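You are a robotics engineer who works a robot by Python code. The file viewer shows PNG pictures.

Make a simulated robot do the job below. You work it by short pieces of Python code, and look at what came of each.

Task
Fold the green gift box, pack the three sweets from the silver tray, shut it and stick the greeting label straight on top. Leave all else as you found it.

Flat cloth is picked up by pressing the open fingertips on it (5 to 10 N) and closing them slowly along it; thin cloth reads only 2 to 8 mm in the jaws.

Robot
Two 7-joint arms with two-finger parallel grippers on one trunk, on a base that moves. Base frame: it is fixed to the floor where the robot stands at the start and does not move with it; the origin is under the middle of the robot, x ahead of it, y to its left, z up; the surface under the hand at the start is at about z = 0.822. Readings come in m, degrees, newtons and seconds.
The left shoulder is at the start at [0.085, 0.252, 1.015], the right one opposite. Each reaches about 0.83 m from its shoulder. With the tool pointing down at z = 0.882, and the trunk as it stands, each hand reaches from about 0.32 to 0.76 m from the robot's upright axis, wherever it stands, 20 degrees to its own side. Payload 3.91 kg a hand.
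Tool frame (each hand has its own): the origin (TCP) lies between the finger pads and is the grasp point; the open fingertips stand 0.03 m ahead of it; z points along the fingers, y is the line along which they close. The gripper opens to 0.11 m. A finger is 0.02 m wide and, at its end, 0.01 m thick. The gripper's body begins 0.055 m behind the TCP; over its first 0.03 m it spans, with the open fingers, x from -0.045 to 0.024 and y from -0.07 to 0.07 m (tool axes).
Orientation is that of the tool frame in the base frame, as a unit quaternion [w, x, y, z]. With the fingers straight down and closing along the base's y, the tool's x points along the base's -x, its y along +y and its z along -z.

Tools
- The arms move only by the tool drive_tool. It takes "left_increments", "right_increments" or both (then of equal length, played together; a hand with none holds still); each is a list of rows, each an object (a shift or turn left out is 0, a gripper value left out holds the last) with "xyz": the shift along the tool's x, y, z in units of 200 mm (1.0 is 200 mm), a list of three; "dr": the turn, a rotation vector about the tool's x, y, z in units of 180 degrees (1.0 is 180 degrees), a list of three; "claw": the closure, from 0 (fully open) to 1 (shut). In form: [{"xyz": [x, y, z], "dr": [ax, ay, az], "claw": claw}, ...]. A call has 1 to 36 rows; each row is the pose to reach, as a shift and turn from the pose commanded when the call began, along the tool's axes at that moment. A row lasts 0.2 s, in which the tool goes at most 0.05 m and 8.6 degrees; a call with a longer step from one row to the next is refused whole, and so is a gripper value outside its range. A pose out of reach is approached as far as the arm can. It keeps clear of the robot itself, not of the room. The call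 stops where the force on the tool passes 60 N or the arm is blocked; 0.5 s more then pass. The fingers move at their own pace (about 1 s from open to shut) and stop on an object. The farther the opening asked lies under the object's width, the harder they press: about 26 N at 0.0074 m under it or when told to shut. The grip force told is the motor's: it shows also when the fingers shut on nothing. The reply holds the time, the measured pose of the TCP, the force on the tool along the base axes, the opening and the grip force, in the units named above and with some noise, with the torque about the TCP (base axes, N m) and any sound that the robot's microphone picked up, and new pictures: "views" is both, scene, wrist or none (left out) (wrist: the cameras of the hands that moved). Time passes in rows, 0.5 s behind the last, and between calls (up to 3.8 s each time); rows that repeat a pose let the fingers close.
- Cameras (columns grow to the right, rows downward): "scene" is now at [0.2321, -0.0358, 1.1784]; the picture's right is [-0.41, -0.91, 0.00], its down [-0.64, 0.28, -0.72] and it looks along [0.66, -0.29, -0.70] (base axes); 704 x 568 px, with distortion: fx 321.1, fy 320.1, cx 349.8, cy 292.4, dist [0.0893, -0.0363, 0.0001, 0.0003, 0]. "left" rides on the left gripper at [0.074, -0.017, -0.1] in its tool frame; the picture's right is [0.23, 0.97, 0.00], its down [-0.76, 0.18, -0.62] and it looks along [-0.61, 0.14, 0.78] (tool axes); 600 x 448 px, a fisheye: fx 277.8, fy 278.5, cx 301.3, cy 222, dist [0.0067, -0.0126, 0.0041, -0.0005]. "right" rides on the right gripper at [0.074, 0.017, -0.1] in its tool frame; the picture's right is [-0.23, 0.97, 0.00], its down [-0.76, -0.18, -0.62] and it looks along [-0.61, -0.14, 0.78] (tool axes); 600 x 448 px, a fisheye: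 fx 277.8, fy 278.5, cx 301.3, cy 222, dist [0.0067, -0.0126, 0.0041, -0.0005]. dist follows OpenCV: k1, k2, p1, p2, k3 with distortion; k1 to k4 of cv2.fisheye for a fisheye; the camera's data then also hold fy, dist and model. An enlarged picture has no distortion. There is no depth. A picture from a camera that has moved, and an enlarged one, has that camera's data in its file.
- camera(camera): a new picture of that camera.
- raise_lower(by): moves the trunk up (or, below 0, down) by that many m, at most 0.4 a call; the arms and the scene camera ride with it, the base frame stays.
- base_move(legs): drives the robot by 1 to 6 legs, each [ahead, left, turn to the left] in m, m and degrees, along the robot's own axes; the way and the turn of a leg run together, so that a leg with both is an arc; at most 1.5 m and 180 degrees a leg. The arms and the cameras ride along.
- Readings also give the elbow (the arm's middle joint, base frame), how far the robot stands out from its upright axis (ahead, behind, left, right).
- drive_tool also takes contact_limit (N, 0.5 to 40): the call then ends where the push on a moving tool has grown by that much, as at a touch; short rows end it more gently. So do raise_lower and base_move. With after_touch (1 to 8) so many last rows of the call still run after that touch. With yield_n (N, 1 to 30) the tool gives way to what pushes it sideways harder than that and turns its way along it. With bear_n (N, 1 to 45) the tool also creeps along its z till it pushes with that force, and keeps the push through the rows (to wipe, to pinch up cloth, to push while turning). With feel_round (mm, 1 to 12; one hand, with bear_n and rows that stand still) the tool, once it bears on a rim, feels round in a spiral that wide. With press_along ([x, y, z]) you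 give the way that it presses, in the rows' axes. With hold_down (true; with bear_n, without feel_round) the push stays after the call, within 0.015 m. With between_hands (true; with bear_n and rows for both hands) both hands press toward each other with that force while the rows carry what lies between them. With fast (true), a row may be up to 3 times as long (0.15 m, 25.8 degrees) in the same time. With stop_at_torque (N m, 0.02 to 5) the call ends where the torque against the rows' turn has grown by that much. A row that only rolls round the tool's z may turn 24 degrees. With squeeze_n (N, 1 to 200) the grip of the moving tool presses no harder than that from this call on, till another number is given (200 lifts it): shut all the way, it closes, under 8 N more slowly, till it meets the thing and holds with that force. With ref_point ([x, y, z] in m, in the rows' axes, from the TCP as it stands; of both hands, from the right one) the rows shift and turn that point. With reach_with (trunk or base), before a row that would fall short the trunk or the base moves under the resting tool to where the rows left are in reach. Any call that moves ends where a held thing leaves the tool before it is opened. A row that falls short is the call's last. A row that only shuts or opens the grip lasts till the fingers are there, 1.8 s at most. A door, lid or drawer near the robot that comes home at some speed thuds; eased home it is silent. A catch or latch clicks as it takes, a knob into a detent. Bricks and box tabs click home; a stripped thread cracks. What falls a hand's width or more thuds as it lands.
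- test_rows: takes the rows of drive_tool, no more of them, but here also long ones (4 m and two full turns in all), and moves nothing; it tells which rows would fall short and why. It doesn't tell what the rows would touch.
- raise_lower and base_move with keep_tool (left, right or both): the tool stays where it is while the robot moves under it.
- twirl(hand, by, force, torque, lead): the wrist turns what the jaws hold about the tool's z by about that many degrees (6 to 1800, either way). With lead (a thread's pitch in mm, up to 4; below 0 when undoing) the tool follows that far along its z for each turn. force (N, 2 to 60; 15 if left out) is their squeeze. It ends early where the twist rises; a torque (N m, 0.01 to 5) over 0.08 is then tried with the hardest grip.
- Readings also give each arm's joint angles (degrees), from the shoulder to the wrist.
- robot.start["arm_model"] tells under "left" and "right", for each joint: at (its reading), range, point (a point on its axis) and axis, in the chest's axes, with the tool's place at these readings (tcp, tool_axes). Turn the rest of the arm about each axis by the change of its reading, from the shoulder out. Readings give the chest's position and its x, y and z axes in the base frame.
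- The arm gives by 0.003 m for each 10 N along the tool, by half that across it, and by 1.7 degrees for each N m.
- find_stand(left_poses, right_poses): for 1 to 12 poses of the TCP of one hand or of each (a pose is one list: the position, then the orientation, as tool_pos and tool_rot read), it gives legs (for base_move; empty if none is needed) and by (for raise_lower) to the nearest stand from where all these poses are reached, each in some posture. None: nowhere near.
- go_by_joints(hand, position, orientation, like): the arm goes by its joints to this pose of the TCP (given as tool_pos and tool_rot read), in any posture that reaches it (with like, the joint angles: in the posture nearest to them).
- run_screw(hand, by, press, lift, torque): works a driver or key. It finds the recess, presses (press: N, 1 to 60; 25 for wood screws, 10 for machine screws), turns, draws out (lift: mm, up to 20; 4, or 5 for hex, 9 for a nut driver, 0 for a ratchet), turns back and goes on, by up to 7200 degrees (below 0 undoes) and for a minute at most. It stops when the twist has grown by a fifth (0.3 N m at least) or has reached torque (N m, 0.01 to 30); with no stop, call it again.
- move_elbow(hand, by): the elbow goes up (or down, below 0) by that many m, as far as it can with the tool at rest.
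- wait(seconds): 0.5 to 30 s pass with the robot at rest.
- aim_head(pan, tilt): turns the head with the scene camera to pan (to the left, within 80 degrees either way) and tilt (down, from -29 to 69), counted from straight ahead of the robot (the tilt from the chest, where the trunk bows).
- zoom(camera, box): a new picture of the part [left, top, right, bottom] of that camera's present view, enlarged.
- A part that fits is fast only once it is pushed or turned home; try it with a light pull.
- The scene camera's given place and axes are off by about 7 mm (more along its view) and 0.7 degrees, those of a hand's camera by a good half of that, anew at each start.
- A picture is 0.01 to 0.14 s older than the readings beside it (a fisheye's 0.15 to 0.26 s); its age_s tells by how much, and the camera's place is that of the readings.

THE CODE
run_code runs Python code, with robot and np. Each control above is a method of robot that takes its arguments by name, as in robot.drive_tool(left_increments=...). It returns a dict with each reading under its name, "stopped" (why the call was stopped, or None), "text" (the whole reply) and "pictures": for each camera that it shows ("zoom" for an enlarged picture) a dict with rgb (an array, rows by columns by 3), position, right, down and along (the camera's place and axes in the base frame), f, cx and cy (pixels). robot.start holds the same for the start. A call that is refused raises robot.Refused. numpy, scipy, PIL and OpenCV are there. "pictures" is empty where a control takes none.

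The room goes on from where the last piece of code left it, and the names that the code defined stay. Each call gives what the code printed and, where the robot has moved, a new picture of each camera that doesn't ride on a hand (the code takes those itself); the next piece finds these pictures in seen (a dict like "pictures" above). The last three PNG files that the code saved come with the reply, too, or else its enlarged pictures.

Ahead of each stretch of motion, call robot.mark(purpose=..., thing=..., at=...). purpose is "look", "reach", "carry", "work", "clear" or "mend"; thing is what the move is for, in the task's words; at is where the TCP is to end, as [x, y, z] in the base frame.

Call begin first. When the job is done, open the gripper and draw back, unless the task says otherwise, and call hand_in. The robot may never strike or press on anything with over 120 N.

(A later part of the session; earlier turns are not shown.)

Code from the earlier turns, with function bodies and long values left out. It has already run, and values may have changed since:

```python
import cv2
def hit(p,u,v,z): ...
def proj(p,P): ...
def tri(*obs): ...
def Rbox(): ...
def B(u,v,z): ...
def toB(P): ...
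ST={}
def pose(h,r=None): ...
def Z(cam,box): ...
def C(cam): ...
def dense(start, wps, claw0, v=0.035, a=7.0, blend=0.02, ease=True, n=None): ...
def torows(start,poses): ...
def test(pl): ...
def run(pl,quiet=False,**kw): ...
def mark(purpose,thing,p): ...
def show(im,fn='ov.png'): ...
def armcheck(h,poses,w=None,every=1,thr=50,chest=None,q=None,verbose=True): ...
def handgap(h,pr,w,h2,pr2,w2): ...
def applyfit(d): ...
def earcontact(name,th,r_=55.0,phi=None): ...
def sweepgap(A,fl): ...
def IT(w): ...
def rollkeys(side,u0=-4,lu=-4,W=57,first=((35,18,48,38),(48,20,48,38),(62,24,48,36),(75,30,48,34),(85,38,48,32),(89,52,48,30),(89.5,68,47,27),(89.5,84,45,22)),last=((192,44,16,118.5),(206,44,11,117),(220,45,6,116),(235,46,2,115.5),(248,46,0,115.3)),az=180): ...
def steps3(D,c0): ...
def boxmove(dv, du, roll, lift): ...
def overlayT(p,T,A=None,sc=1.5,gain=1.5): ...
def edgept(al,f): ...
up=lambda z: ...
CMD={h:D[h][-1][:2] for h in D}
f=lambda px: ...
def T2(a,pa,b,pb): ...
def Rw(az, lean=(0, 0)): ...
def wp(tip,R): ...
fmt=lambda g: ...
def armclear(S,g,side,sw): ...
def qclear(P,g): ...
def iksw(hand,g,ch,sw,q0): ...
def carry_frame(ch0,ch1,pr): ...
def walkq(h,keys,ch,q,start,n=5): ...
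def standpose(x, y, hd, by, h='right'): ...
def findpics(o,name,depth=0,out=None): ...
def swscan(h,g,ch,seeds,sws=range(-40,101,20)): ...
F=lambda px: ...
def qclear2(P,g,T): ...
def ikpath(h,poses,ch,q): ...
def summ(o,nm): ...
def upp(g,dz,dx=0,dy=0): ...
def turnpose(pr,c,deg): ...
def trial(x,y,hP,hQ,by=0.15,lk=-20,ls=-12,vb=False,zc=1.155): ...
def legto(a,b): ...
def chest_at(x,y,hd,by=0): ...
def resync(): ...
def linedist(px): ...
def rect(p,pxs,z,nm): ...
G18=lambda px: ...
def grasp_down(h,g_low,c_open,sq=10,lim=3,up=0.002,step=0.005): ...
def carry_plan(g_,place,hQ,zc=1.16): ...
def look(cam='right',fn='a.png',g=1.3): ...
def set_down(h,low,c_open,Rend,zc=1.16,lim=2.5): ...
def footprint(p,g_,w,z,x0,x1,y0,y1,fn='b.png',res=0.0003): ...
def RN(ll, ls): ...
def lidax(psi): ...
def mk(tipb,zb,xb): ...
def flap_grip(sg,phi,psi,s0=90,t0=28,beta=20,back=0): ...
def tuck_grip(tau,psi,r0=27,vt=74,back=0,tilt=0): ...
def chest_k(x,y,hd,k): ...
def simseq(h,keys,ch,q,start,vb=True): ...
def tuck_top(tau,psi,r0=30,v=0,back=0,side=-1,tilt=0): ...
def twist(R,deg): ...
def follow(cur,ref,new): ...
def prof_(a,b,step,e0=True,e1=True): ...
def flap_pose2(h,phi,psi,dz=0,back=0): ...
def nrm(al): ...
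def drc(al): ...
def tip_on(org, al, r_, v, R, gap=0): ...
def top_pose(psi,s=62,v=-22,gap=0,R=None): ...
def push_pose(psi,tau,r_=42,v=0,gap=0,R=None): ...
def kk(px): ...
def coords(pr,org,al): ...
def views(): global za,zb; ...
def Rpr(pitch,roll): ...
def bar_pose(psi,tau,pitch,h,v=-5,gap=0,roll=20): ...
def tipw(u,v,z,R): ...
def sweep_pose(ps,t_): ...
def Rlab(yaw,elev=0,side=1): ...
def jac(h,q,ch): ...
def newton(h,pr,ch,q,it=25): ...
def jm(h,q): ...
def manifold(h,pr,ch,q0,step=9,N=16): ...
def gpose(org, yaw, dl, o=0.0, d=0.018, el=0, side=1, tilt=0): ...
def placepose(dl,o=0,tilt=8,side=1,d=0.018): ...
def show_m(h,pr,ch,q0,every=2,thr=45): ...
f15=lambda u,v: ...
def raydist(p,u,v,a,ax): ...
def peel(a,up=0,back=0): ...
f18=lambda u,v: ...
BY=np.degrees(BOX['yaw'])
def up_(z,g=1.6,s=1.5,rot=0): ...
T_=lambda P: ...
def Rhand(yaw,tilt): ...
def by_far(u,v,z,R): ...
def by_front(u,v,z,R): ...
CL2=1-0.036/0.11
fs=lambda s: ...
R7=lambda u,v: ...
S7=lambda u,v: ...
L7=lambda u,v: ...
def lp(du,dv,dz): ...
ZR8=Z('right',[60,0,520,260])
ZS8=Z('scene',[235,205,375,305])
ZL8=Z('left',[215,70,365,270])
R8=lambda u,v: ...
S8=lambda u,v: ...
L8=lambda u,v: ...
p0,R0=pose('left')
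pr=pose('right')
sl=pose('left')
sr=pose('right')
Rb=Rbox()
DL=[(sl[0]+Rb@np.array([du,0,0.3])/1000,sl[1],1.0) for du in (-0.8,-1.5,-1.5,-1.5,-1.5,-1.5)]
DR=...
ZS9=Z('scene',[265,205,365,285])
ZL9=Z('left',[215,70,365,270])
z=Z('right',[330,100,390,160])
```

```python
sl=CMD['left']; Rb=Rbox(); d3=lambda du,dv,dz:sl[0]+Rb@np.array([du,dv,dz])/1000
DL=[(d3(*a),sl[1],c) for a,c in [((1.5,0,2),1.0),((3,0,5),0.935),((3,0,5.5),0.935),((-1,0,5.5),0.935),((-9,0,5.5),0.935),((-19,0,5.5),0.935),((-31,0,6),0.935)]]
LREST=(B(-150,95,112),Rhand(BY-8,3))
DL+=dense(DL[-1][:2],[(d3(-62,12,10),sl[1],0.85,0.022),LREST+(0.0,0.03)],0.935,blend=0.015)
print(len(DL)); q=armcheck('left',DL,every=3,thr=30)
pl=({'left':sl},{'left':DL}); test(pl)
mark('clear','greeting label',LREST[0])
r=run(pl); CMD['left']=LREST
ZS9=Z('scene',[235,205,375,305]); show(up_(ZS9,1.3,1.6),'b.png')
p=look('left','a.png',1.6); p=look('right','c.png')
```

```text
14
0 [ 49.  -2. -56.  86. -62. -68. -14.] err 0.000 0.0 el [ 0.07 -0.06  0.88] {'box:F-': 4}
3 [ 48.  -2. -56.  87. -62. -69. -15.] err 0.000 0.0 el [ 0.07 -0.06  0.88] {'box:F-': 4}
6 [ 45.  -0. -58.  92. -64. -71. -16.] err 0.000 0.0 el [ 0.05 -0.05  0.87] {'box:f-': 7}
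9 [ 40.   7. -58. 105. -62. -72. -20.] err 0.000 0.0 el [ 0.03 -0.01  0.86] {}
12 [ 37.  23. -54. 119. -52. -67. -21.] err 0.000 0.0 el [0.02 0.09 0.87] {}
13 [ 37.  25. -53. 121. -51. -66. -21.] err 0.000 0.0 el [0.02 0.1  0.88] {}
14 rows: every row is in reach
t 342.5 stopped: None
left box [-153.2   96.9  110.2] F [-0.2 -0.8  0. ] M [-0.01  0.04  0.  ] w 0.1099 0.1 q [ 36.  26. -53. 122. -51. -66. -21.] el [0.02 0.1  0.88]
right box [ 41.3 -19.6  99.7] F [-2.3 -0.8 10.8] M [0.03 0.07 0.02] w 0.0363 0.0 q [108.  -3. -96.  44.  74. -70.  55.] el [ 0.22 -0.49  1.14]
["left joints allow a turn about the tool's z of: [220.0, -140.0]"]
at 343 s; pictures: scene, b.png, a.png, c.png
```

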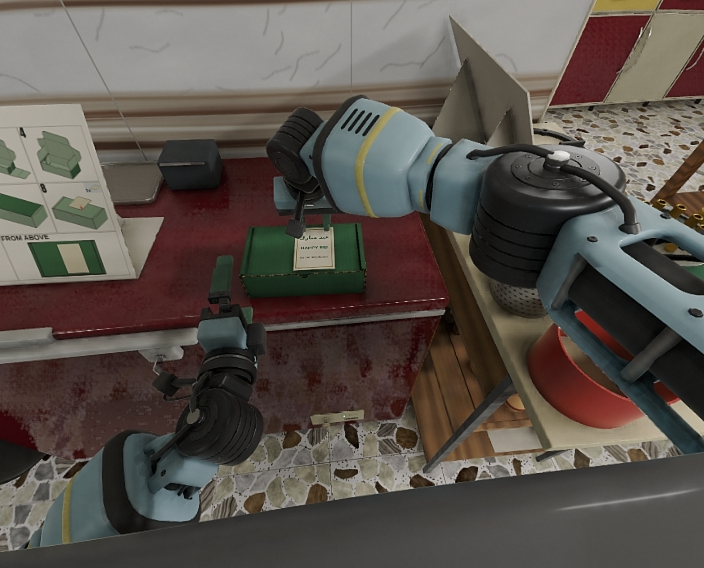

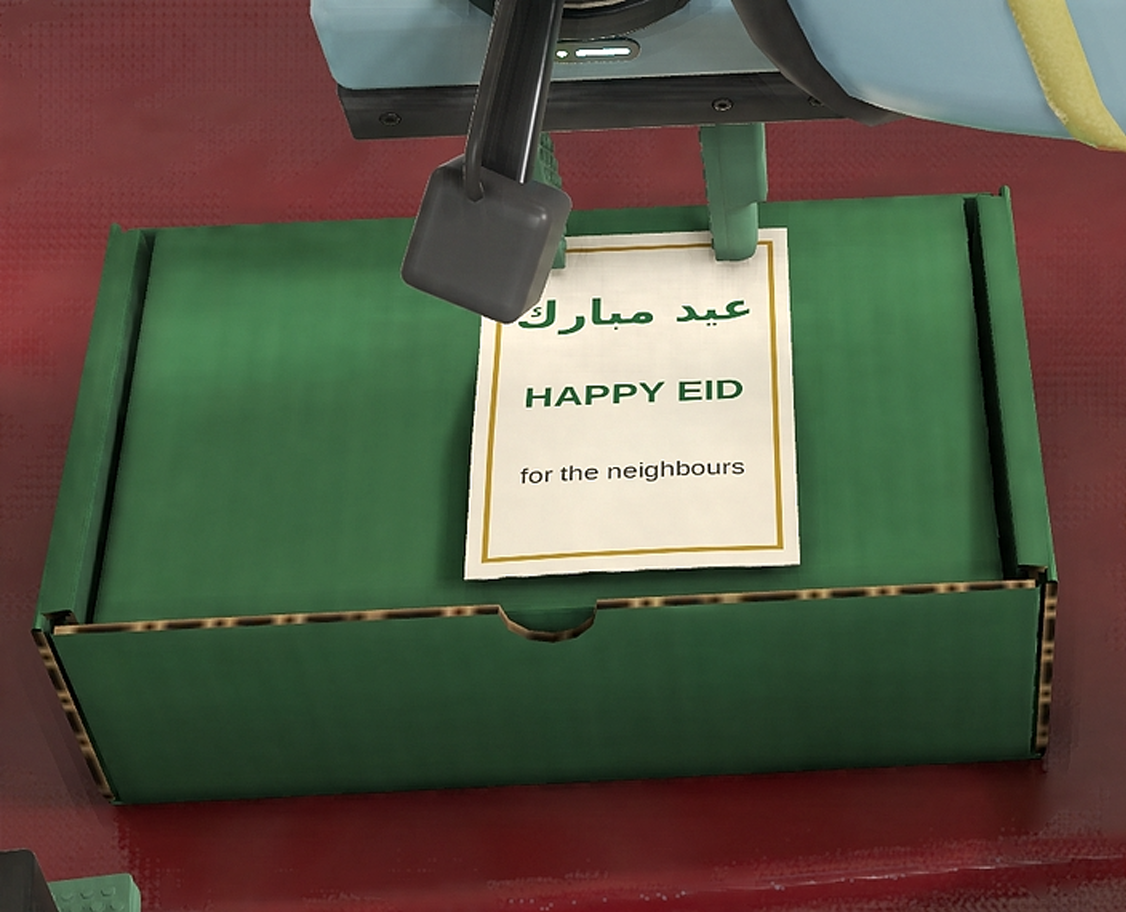

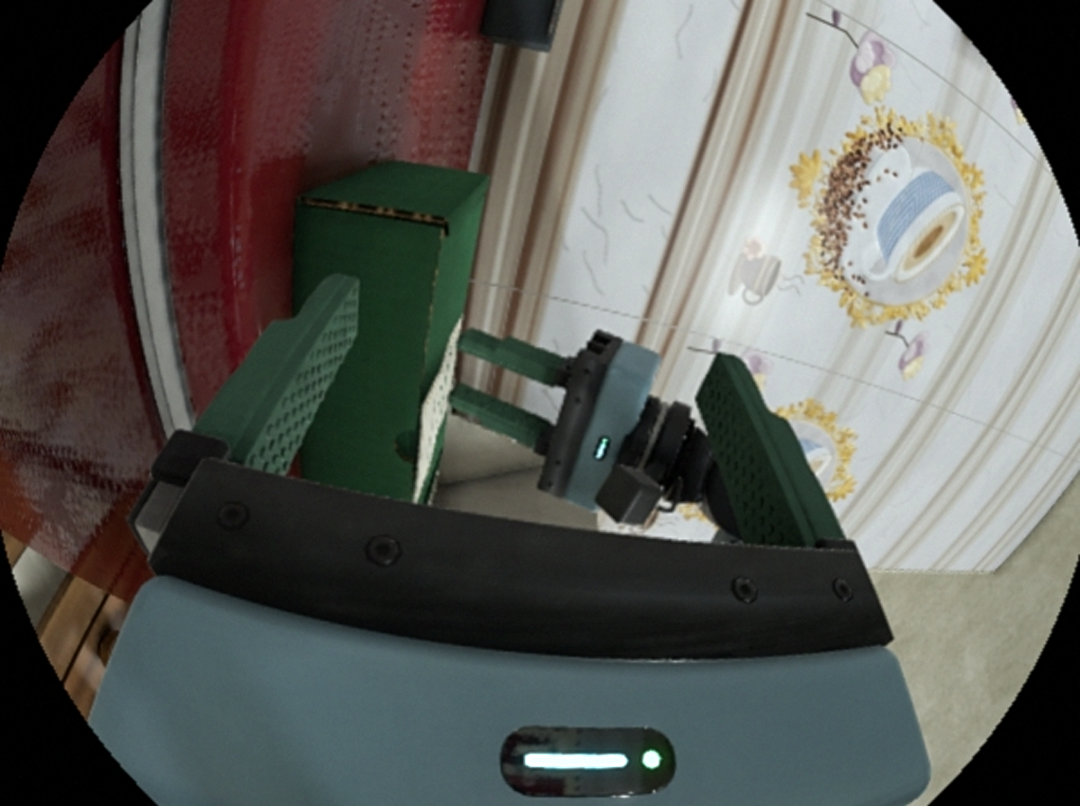

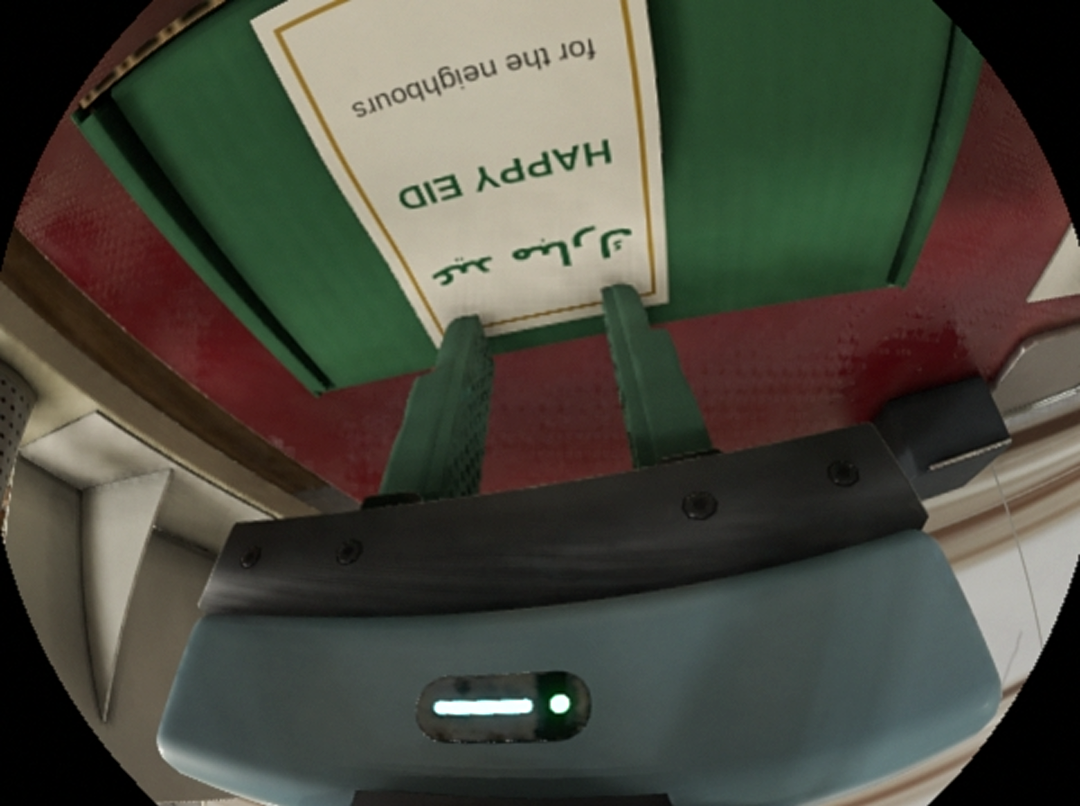

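```python
sr=CMD['right']; print(toB(sr[0])); e3=lambda du,dz:sr[0]+Rb@np.array([du,0,dz])/1000
DR=[]; u0=0; z0=0
for du,dz in ((-31,-0.3),(-60,-0.9),(-89,-1.5)):
    DR+=[(e3(u0,z0+8),sr[1],CL2),(e3(u0+(du-u0)*0.2,z0+16),sr[1],CL2),(e3(u0+(du-u0)*0.8,dz+17),sr[1],CL2),(e3(du,dz+11),sr[1],CL2),(e3(du,dz+4),sr[1],CL2),(e3(du,dz),sr[1],CL2),(e3(du,dz),sr[1],CL2)]
    u0,z0=du,dz
print(len(DR),handgap('right',DR[-1],36,'left',pose('left'),110)); armcheck('right',DR,every=7,thr=40)
ZL10=Z('left',[205,160,305,290]); show(up_(ZL10,1.6,1.5,1),'a.png')
mark('work','greeting label',DR[-1][0])
cur=sr
for k in range(3):
    seg=DR[7*k:7*k+7]; r=run(({'right':cur},{'right':seg})); cur=seg[-1][:2]; CMD['right']=cur
    if r['stopped'] or r['right_contact_force'][2]>25: break
ZS9=Z('scene',[235,205,375,305]); show(up_(ZS9,1.3,1.6),'b.png')
ZL10=Z('left',[205,160,305,290]); show(up_(ZL10,1.6,1.5,1),'c.png')
```

```text
[ 42.0682 -20.6579  93.9   ]
21 ('cam', 49, 182)
0 [108.  -3. -96.  43.  74. -70.  54.] err 0.000 0.0 el [ 0.21 -0.49  1.14] {'box:f-': 3}
7 [109.   2. -97.  57.  72. -72.  63.] err 0.000 0.0 el [ 0.21 -0.52  1.15] {'box:f+': 3}
14 [109.   5. -98.  68.  71. -74.  70.] err 0.000 0.0 el [ 0.21 -0.54  1.15] {'box:f-': 1}
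20 [109.   8. -99.  76.  69. -75.  76.] err 0.000 0.0 el [ 0.21 -0.56  1.15] {'box:f-': -1}
t 344.1 stopped: None
left box [-152.9   96.6  110.5] F [-0.3  0.3 -0.5] M [-0.    0.02  0.01] w 0.1099 0.1 q [ 37.  26. -53. 122. -51. -66. -21.] el [0.02 0.1  0.88]
right box [  9.6 -19.2  98.8] F [-2.1 -0.7 10.9] M [0.08 0.02 0.01] w 0.0363 0.0 q [109.   2. -98.  58.  73. -71.  64.] el [ 0.22 -0.52  1.15]
["right joints allow a turn about the tool's z of: [110.0, -230.0]"]
t 345.5 stopped: None
left box [-152.9   96.7  110.4] F [0.3 0.7 0.3] M [-0.01  0.05 -0.03] w 0.1099 0.1 q [ 37.  26. -53. 122. -51. -66. -21.] el [0.02 0.1  0.87]
right box [-18.  -19.9  96.9] F [-1.  -0.6  9.1] M [0.06 0.02 0.04] w 0.0364 0.1 q [ 110.    6. -100.   68.   72.  -72.   71.] el [ 0.22 -0.54  1.15]
["right joints allow a turn about the tool's z of: [140.0, -240.0]"]
t 347.0 stopped: None
left box [-153.    96.5  110.4] F [-0.3 -0.2  0. ] M [ 0.    0.04 -0.01] w 0.1099 0.0 q [ 37.  26. -53. 122. -51. -66. -21.] el [0.02 0.1  0.87]
right box [-47.8 -19.6  95.1] F [-0.4 -3.   9.2] M [0.04 0.02 0.02] w 0.036 0.1 q [ 110.    8. -100.   77.   70.  -74.   77.] el [ 0.21 -0.56  1.15]
["right joints allow a turn about the tool's z of: [100.0, -250.0]"]
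at 347 s; pictures: scene, a.png, b.png, c.png
```

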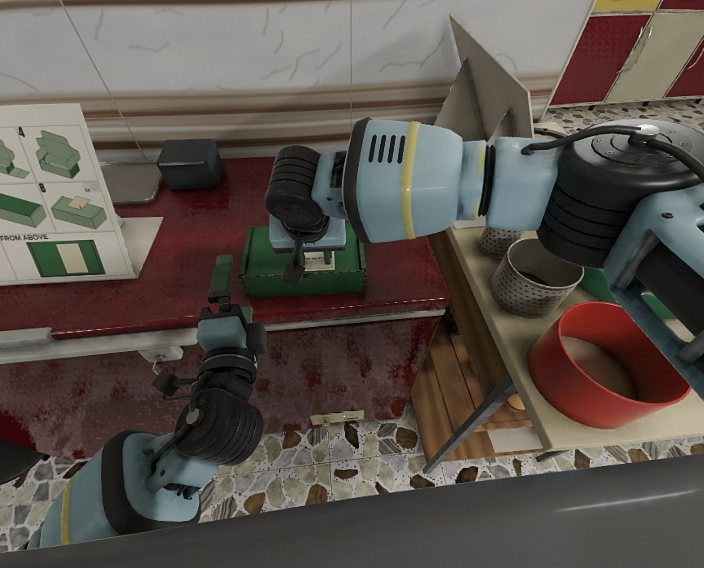

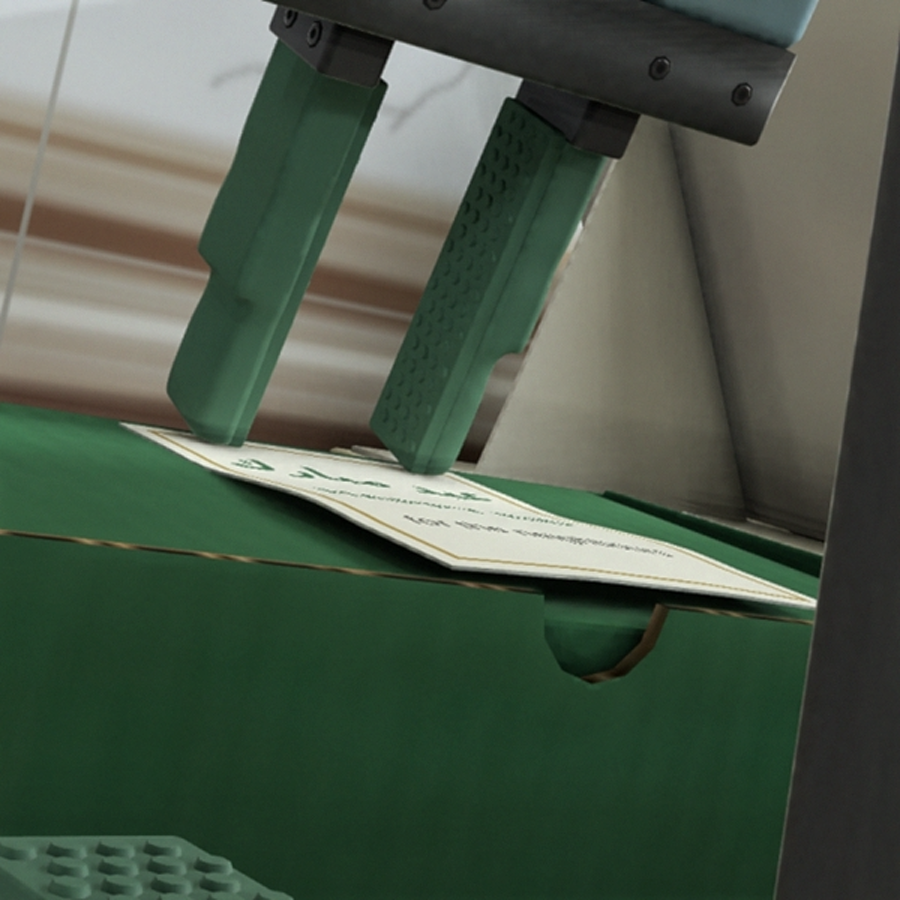

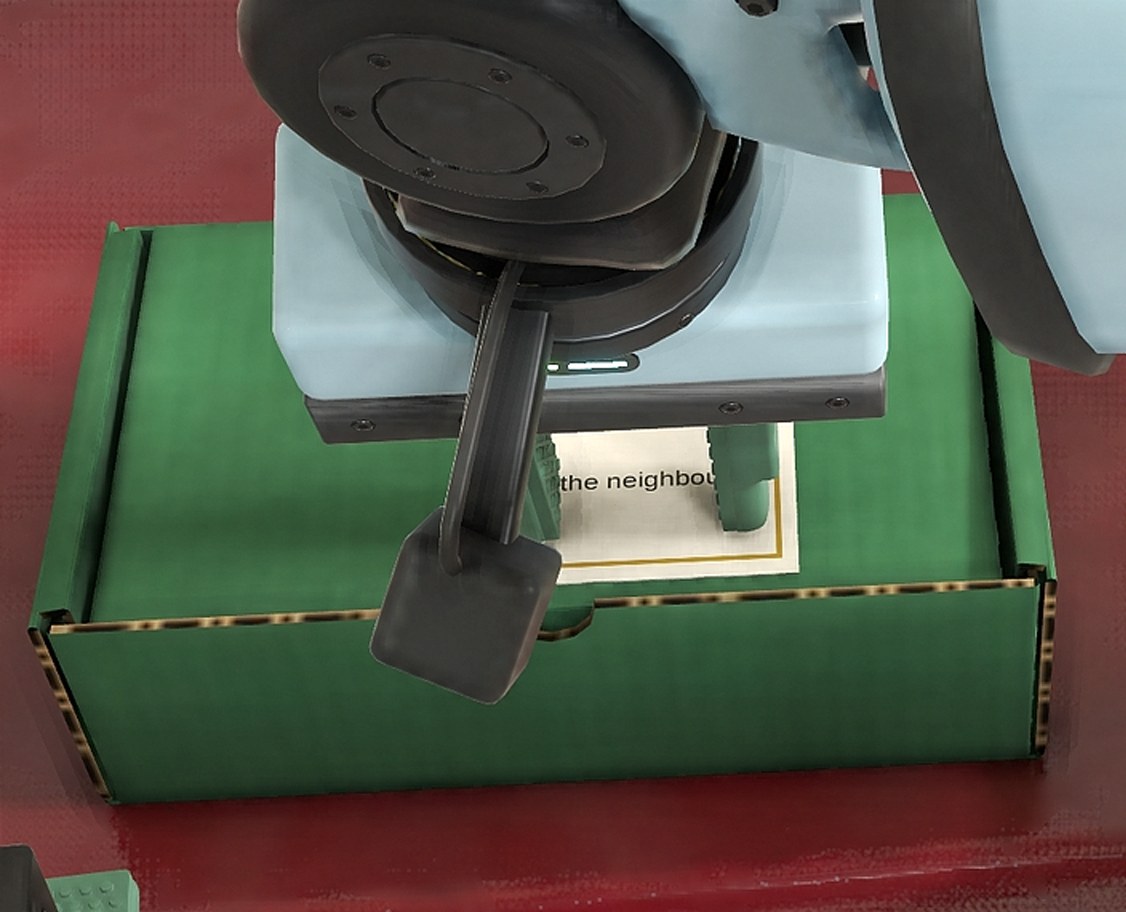

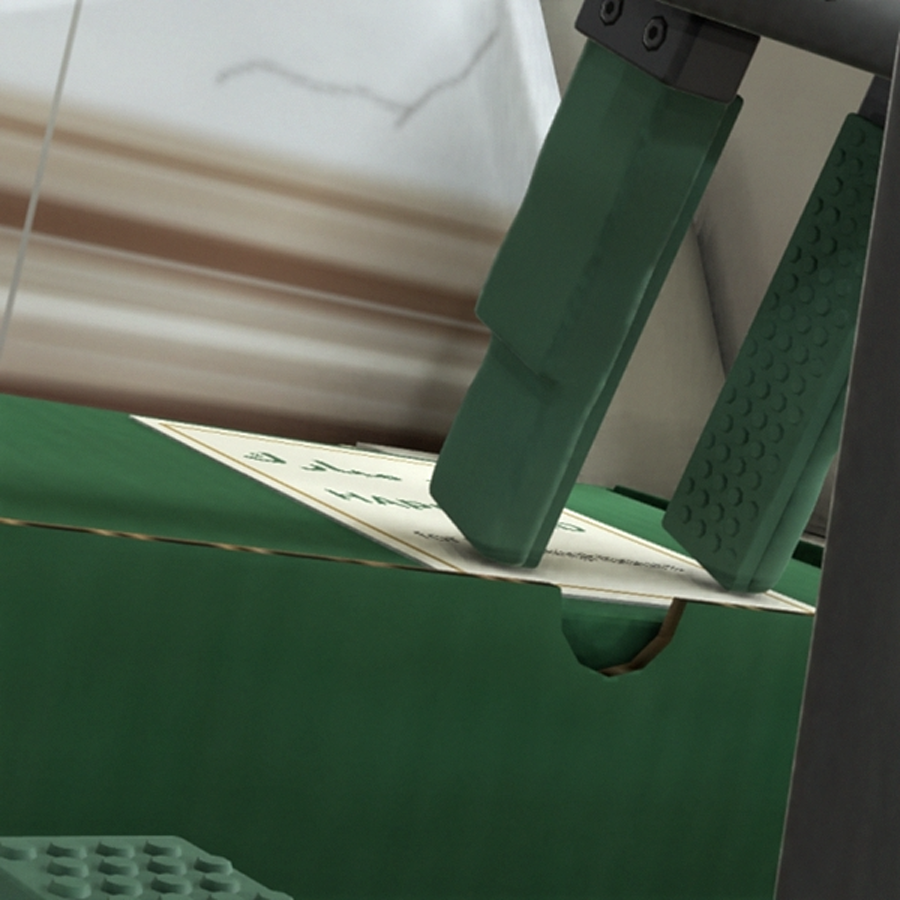

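```python
sr=CMD['right']; b=toB(sr[0])
RREST=(B(-120,-125,205),Rpr(-22,-12))
DR=dense(sr,[(B(b[0],b[1],b[2]+22),sr[1],CL2,0.012),RREST+(0.0,0.03)],CL2,blend=0.012)
print(len(DR)); armcheck('right',DR,every=3,thr=90)
mark('clear','greeting label',RREST[0])
r=run(({'right':sr},{'right':DR})); CMD['right']=RREST
ZSF=Z('scene',[235,205,375,305]); show(up_(ZSF,1.3,1.8),'b.png')
ZLF=Z('left',[205,160,305,290]); show(up_(ZLF,1.6,1.5,1),'c.png')
p=look('right','a.png')
```

```text
9
0 [ 110.    8. -100.   77.   70.  -74.   77.] err 0.000 0.0 el [ 0.21 -0.56  1.15] {'box:f-': 0, 'counter:f+': 66}
3 [114.  16. -97.  89.  71. -76.  79.] err 0.000 0.0 el [ 0.2  -0.61  1.18] {'box:f-': 37}
6 [117.  31. -94. 108.  73. -75.  81.] err 0.000 0.0 el [ 0.17 -0.69  1.19] {}
8 [118.  37. -92. 114.  75. -74.  81.] err 0.000 0.0 el [ 0.15 -0.71  1.2 ] {}
t 349.4 stopped: None
left box [-151.6   96.5  109.4] F [ 0.9 -0.1 -0.1] M [-0.    0.01  0.01] w 0.1099 0.0 q [ 37.  26. -53. 122. -51. -66. -21.] el [0.02 0.1  0.88]
right box [-121.1 -124.1  204.1] F [ 0.4 -0.6  0.6] M [ 0.   -0.02 -0.02] w 0.1095 0.1 q [120.  37. -93. 114.  75. -74.  82.] el [ 0.15 -0.71  1.2 ]
["right joints allow a turn about the tool's z of: [90.0, -250.0]"]
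at 349 s; pictures: scene, b.png, c.png, a.png
```

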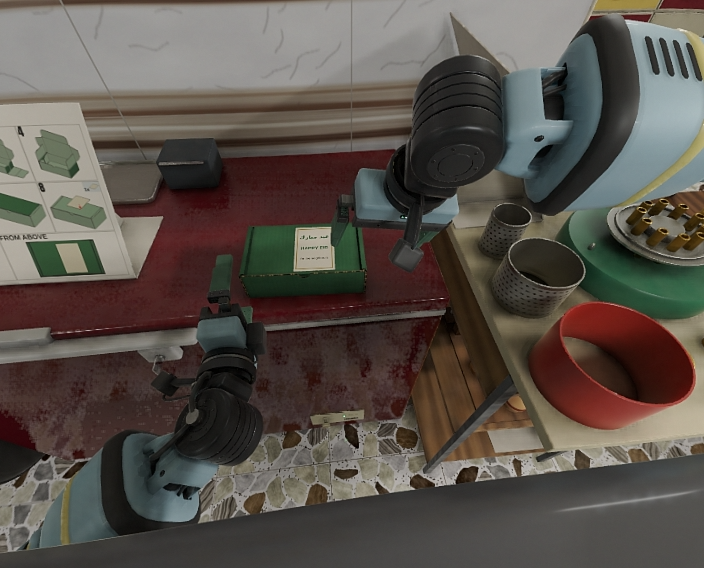

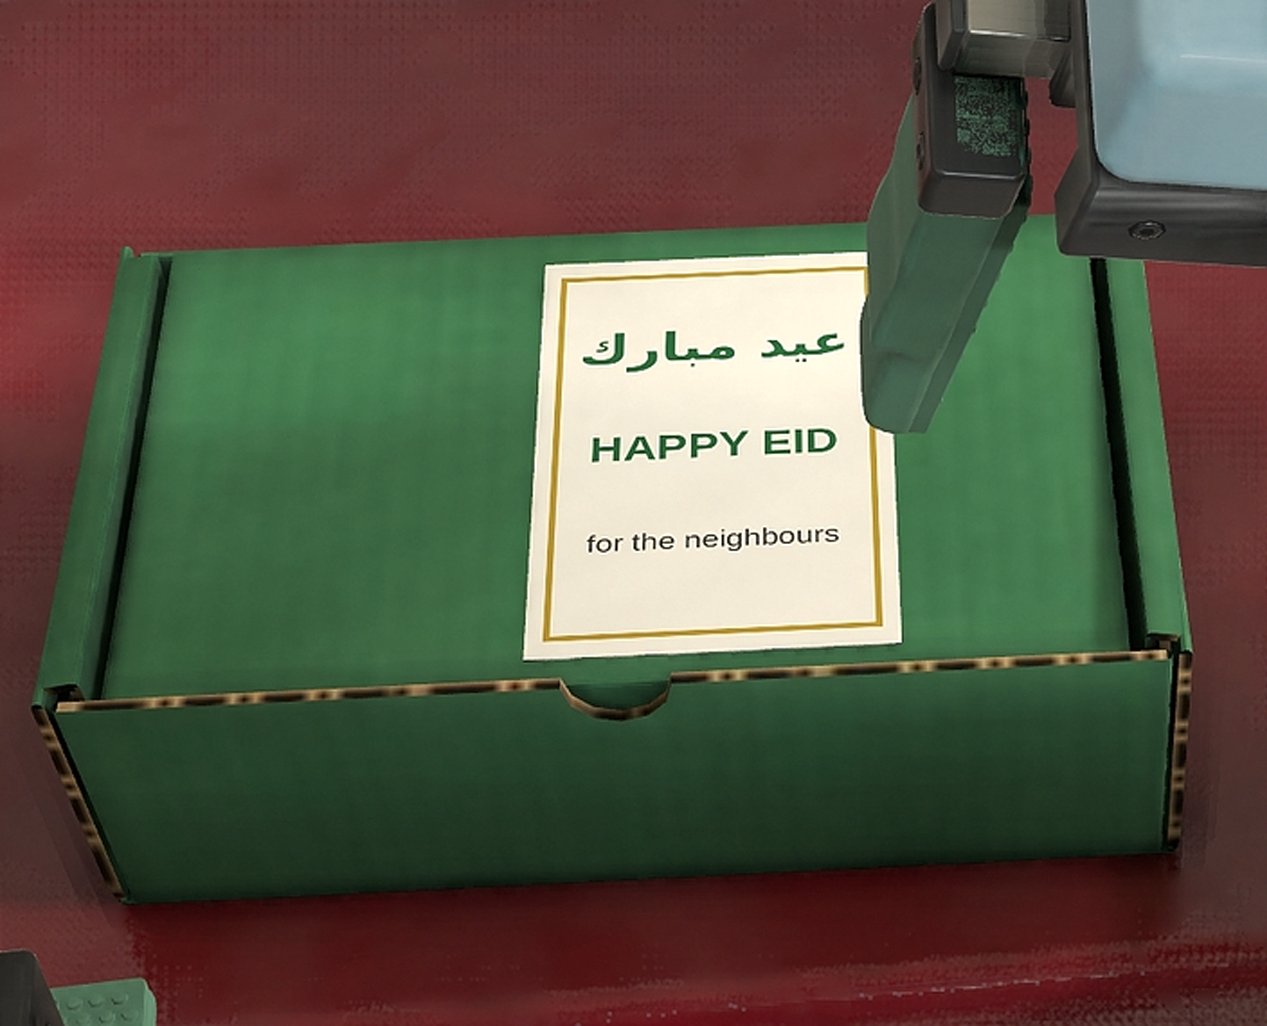

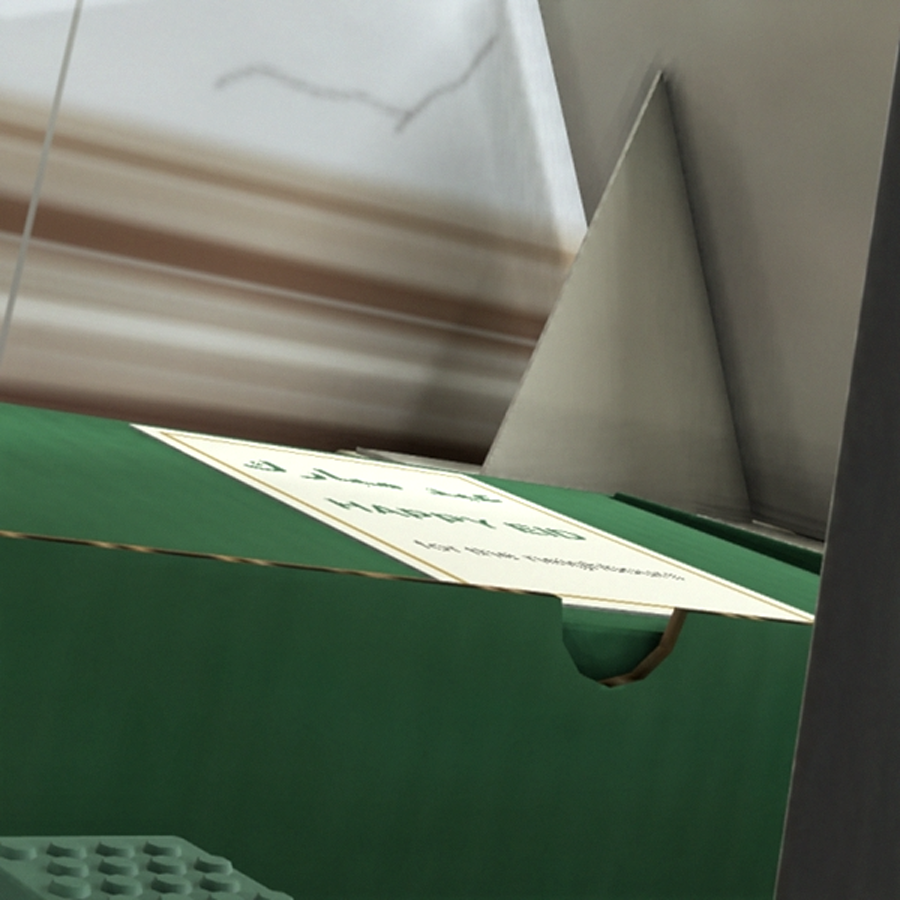

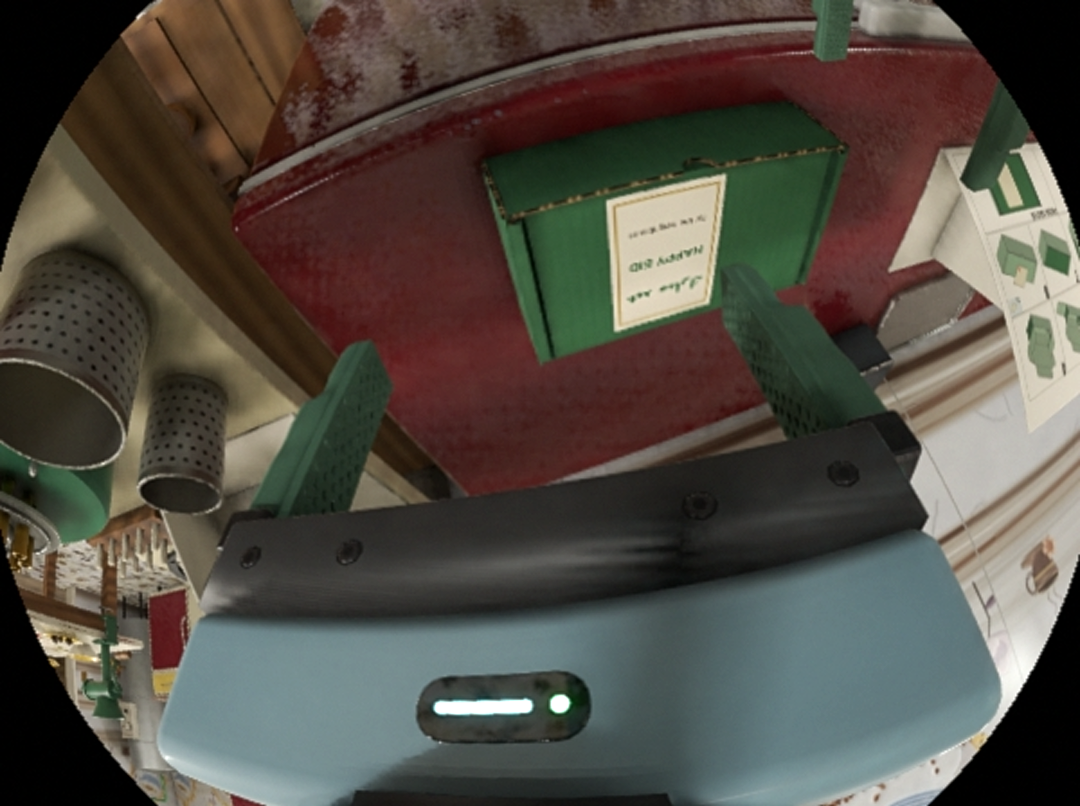

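```python
ZRF=Z('right',[260,45,480,210]); show(up_(ZRF,1.4,2.0,2),'a.png')
SF=lambda u,v:(ZSF,*fs(1.8)(u,v))
g=lambda a,z:toB(hit(*SF(*a),0.822+z/1000))[:2]
FL,FR,BL=g((523,660),64.5),g((902,642),64.5),g((545,265),67.3)
bFL,bFR,bBL=g((31,708),66.5),g((1193,652),66.5),g((128,247),66.5)
ev=(bFL-bFR)/np.linalg.norm(bFL-bFR); eu=np.array([ev[1],-ev[0]]); org=(bFL+bFR)/2+eu*(((bBL-bFL)@eu)/2)
cvt=lambda p:np.array([(p-org)@eu,(p-org)@ev])
print('label corners',cvt(FL).round(1),cvt(FR).round(1),cvt(BL).round(1),'box',cvt(bFL).round(1),cvt(bFR).round(1),cvt(bBL).round(1))
print('centre',((cvt(FR)+cvt(BL))/2).round(1),'angle of front edge',np.degrees(np.arctan2(-(cvt(FL)-cvt(FR))[0],(cvt(FL)-cvt(FR))[1])).round(2),'of left edge',np.degrees(np.arctan2(*(cvt(BL)-cvt(FL))[::-1])).round(2))
z=Z('left',[228,170,268,250]); show(up_(z,1.6,1.5,1),'b.png')
ps=C('scene'); im=cv2.resize(ps['rgb'],None,fx=1.8,fy=1.8,interpolation=cv2.INTER_CUBIC)
for P in [(0.529,0.046,0.822),(0.682,0.031,1.085),(0.814,0.012,0.895),(0.805,-0.087,0.897),(0.52,-0.685,1.114)]:
    u,v=proj(ps,P)[0]*1.8; cv2.circle(im,(int(u),int(v)),6,(255,255,0),1)
show(im,'c.png')
```

```text
label corners [-60.4  19.1] [-60.5 -57.1] [55.5 19. ] box [-68.7 115.3] [ -68.7 -115.3] [ 68.7 113.6]
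centre [ -2.5 -19.1] angle of front edge -0.03 of left edge -0.06
at 349 s; pictures: a.png, b.png, c.png
```

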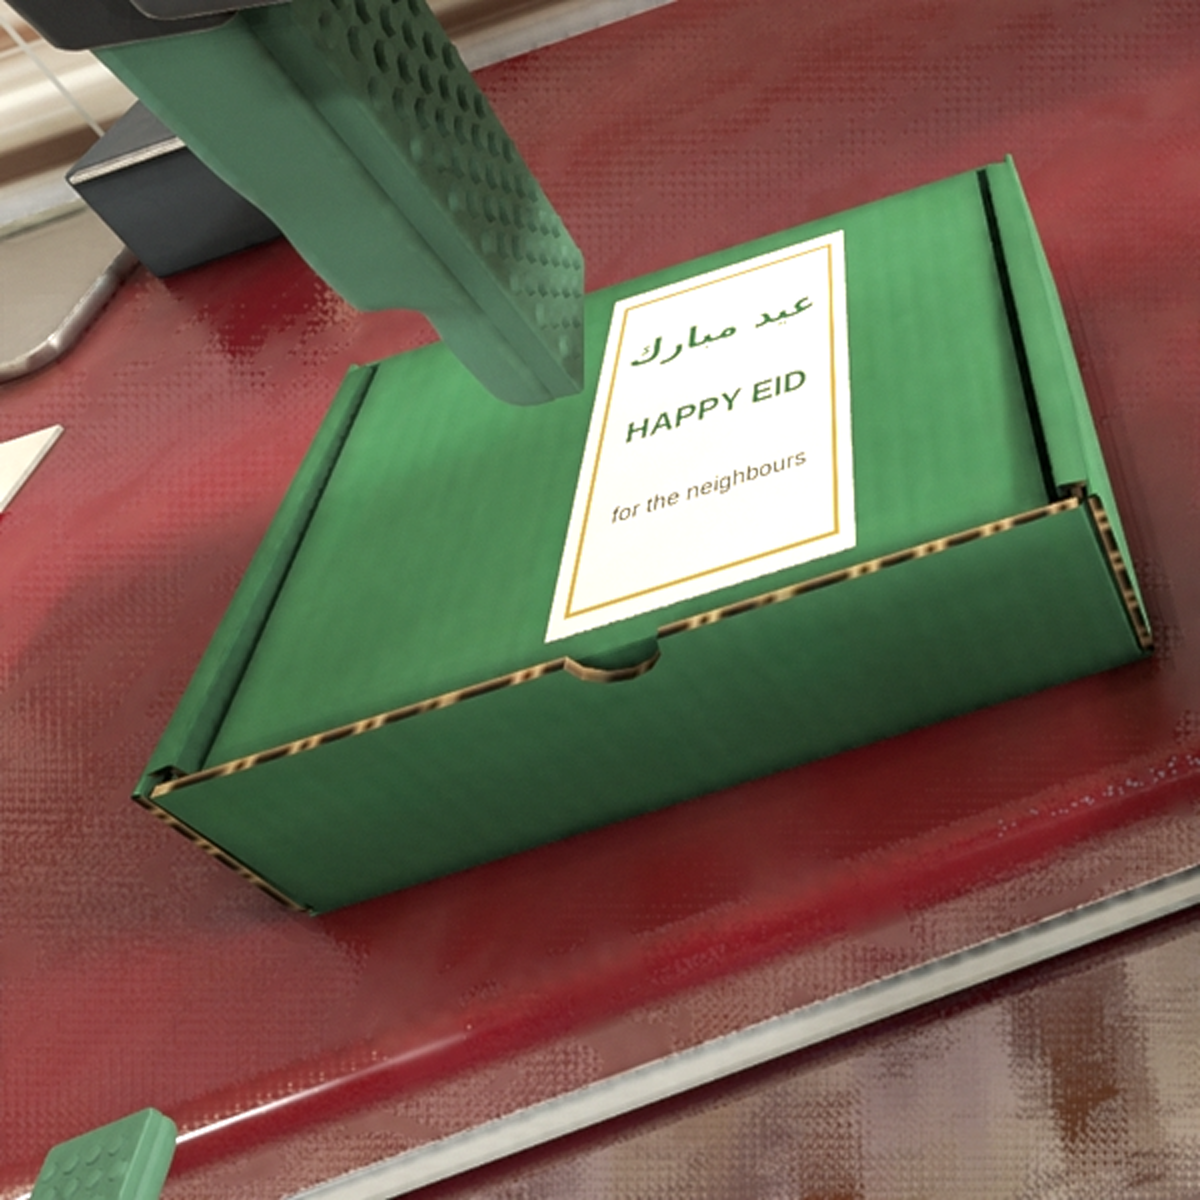

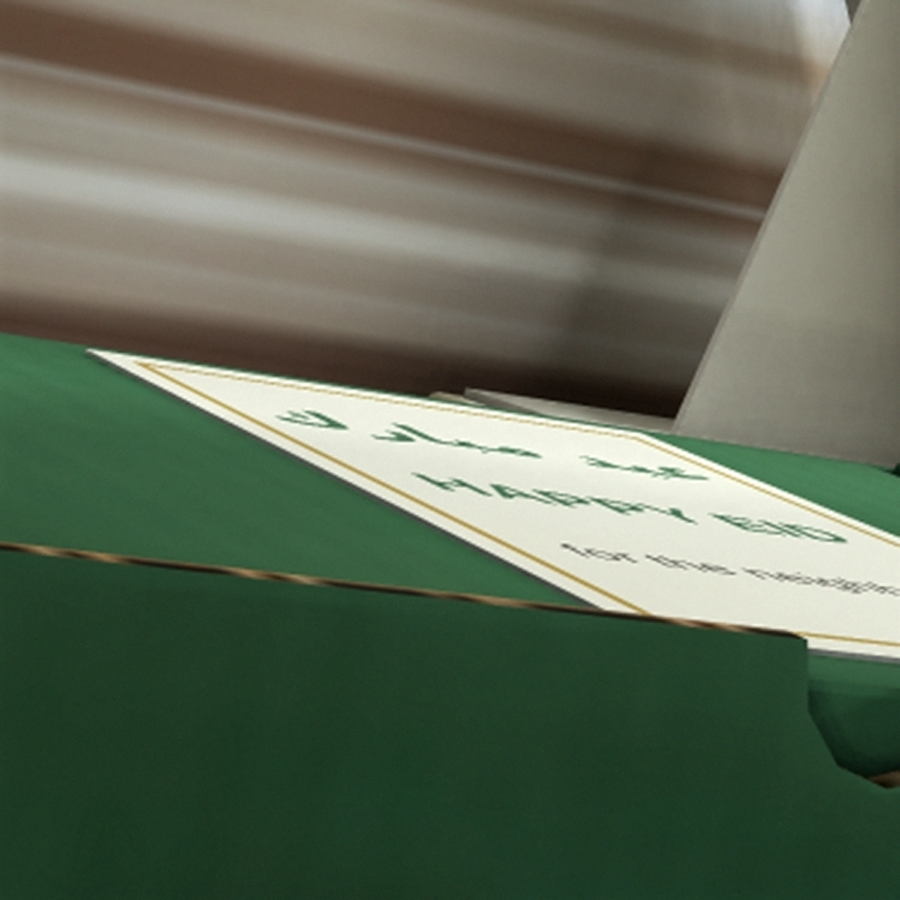

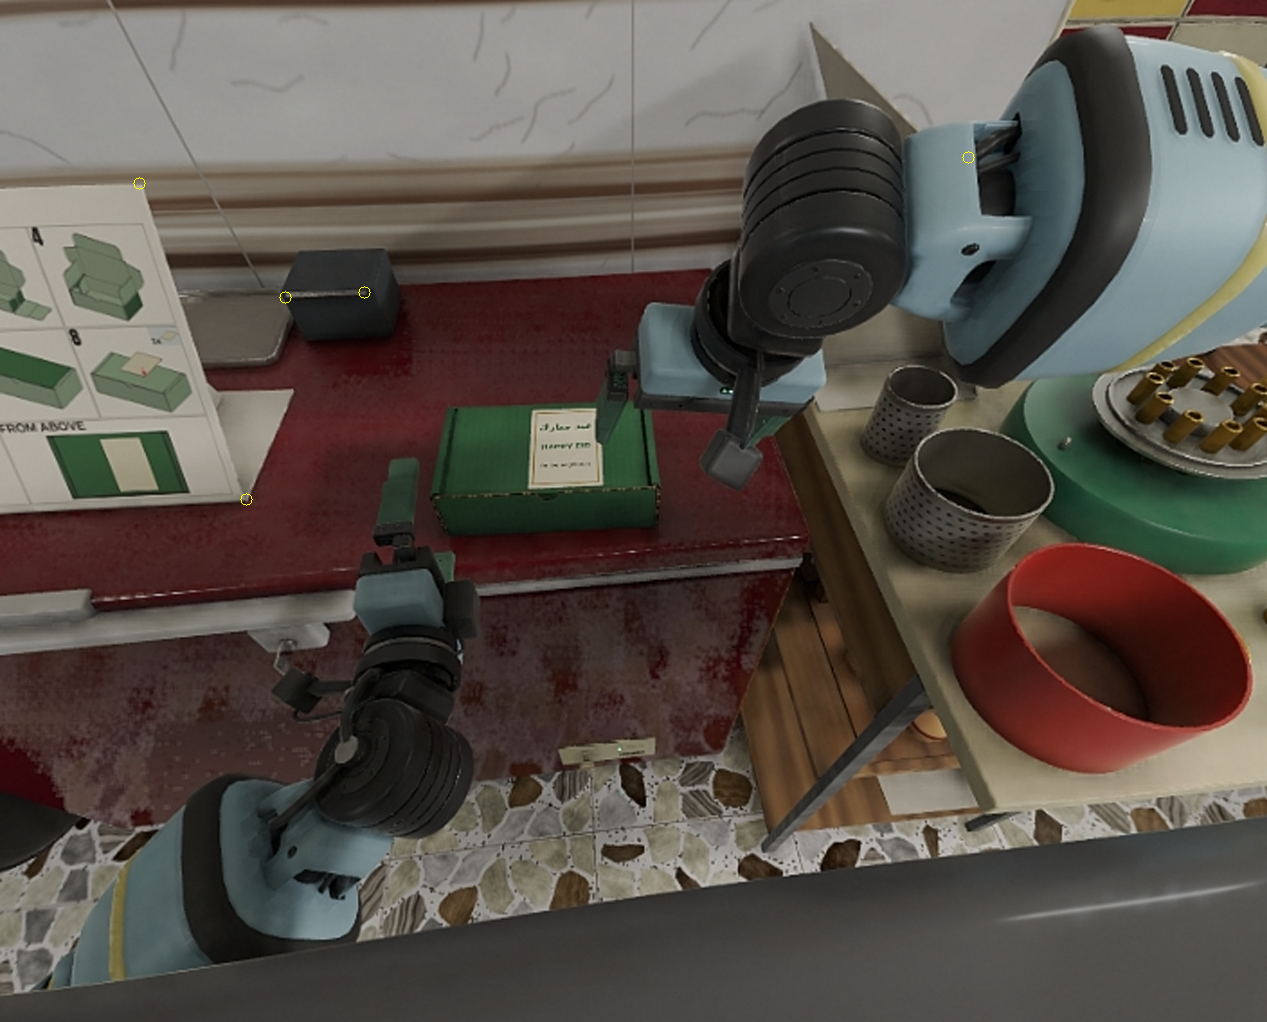

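```python
sl=pose('left'); LEND=(B(-190,185,150),sl[1])
DL=dense(sl,[LEND+(0.0,)],0.0,v=0.035); armcheck('left',DL,every=2,thr=150)
pl=({'left':sl},{'left':DL}); t=robot.test_rows(left_increments=torows(sl,DL)); print(t['text'])
if 'every row is in reach' in t['text']:
    mark('clear','green gift box',LEND[0]); r=run(pl)
z=Z('scene',[235,205,375,305]); show(up_(z,1.3,1.4),'b.png')
```

```text
0 [ 36.  27. -52. 124. -50. -66. -22.] err 0.000 0.0 el [0.02 0.11 0.88] {'box:f-': 64, 'counter:f-': 55}
2 [ 34.  36. -48. 132. -45. -66. -21.] err 0.000 0.0 el [0.   0.16 0.9 ] {'box:f-': 90, 'counter:f-': 82}
4 [ 31.  43. -45. 137. -42. -66. -20.] err 0.000 0.0 el [-0.01  0.19  0.92] {'box:f-': 117, 'counter:f-': 101}
every row is in reach
t 351.5 stopped: None
left box [-189.7  184.5  153.8] F [-0.1 -0.2  0.6] M [-0.03 -0.   -0.01] w 0.1099 0.0 q [ 31.  43. -45. 137. -42. -66. -20.] el [-0.01  0.19  0.92]
right box [-121.1 -123.9  204. ] F [0.1 0.  0.6] M [-0.02 -0.01  0.  ] w 0.1095 0.0 q [119.  37. -93. 114.  75. -74.  82.] el [ 0.15 -0.71  1.2 ]
["left joints allow a turn about the tool's z of: [210.0, -170.0]"]
at 352 s; pictures: scene, b.png
```

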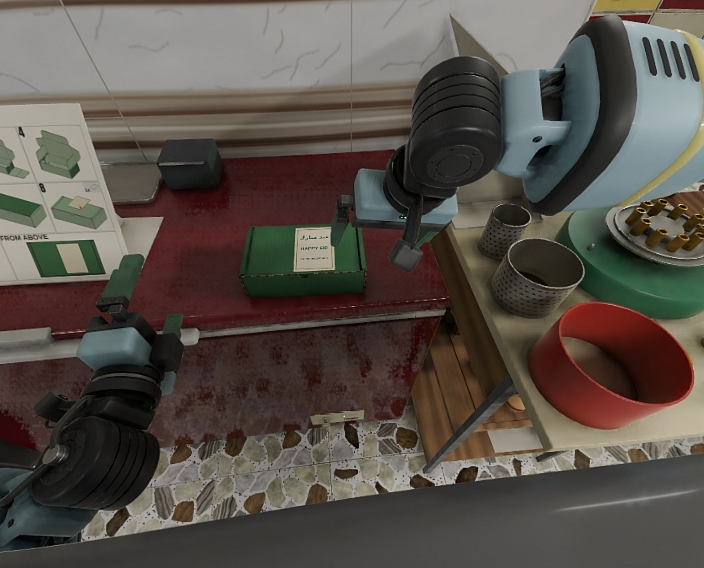

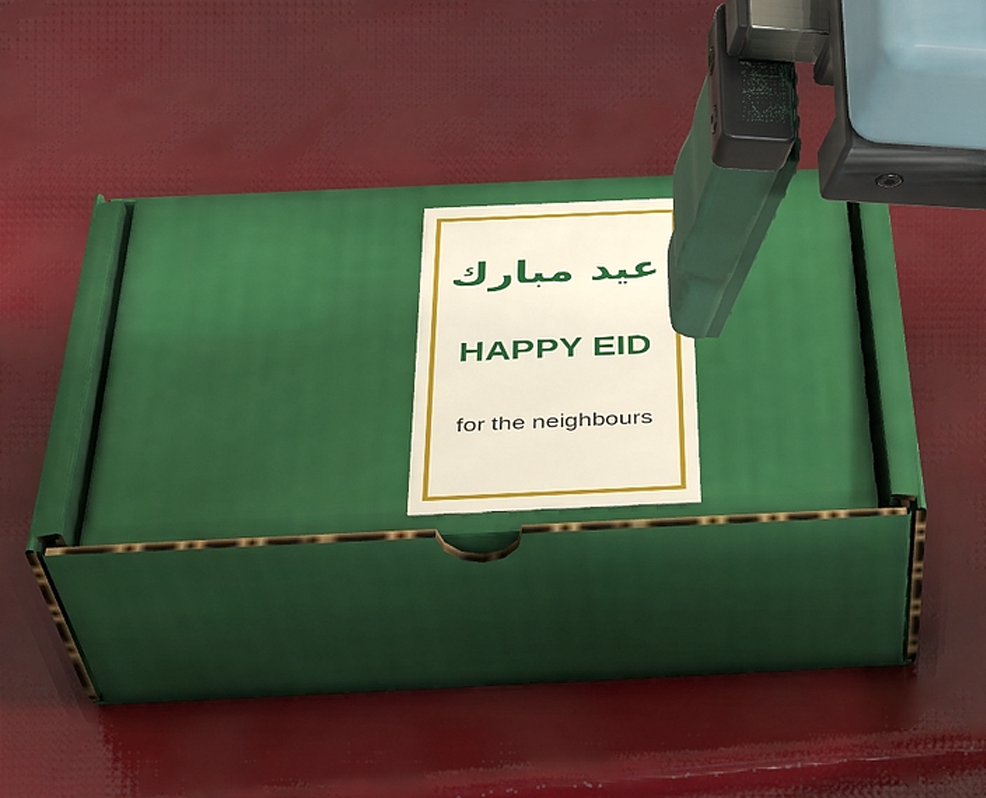

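Request:
hand_in()

```text
Handed in.
```

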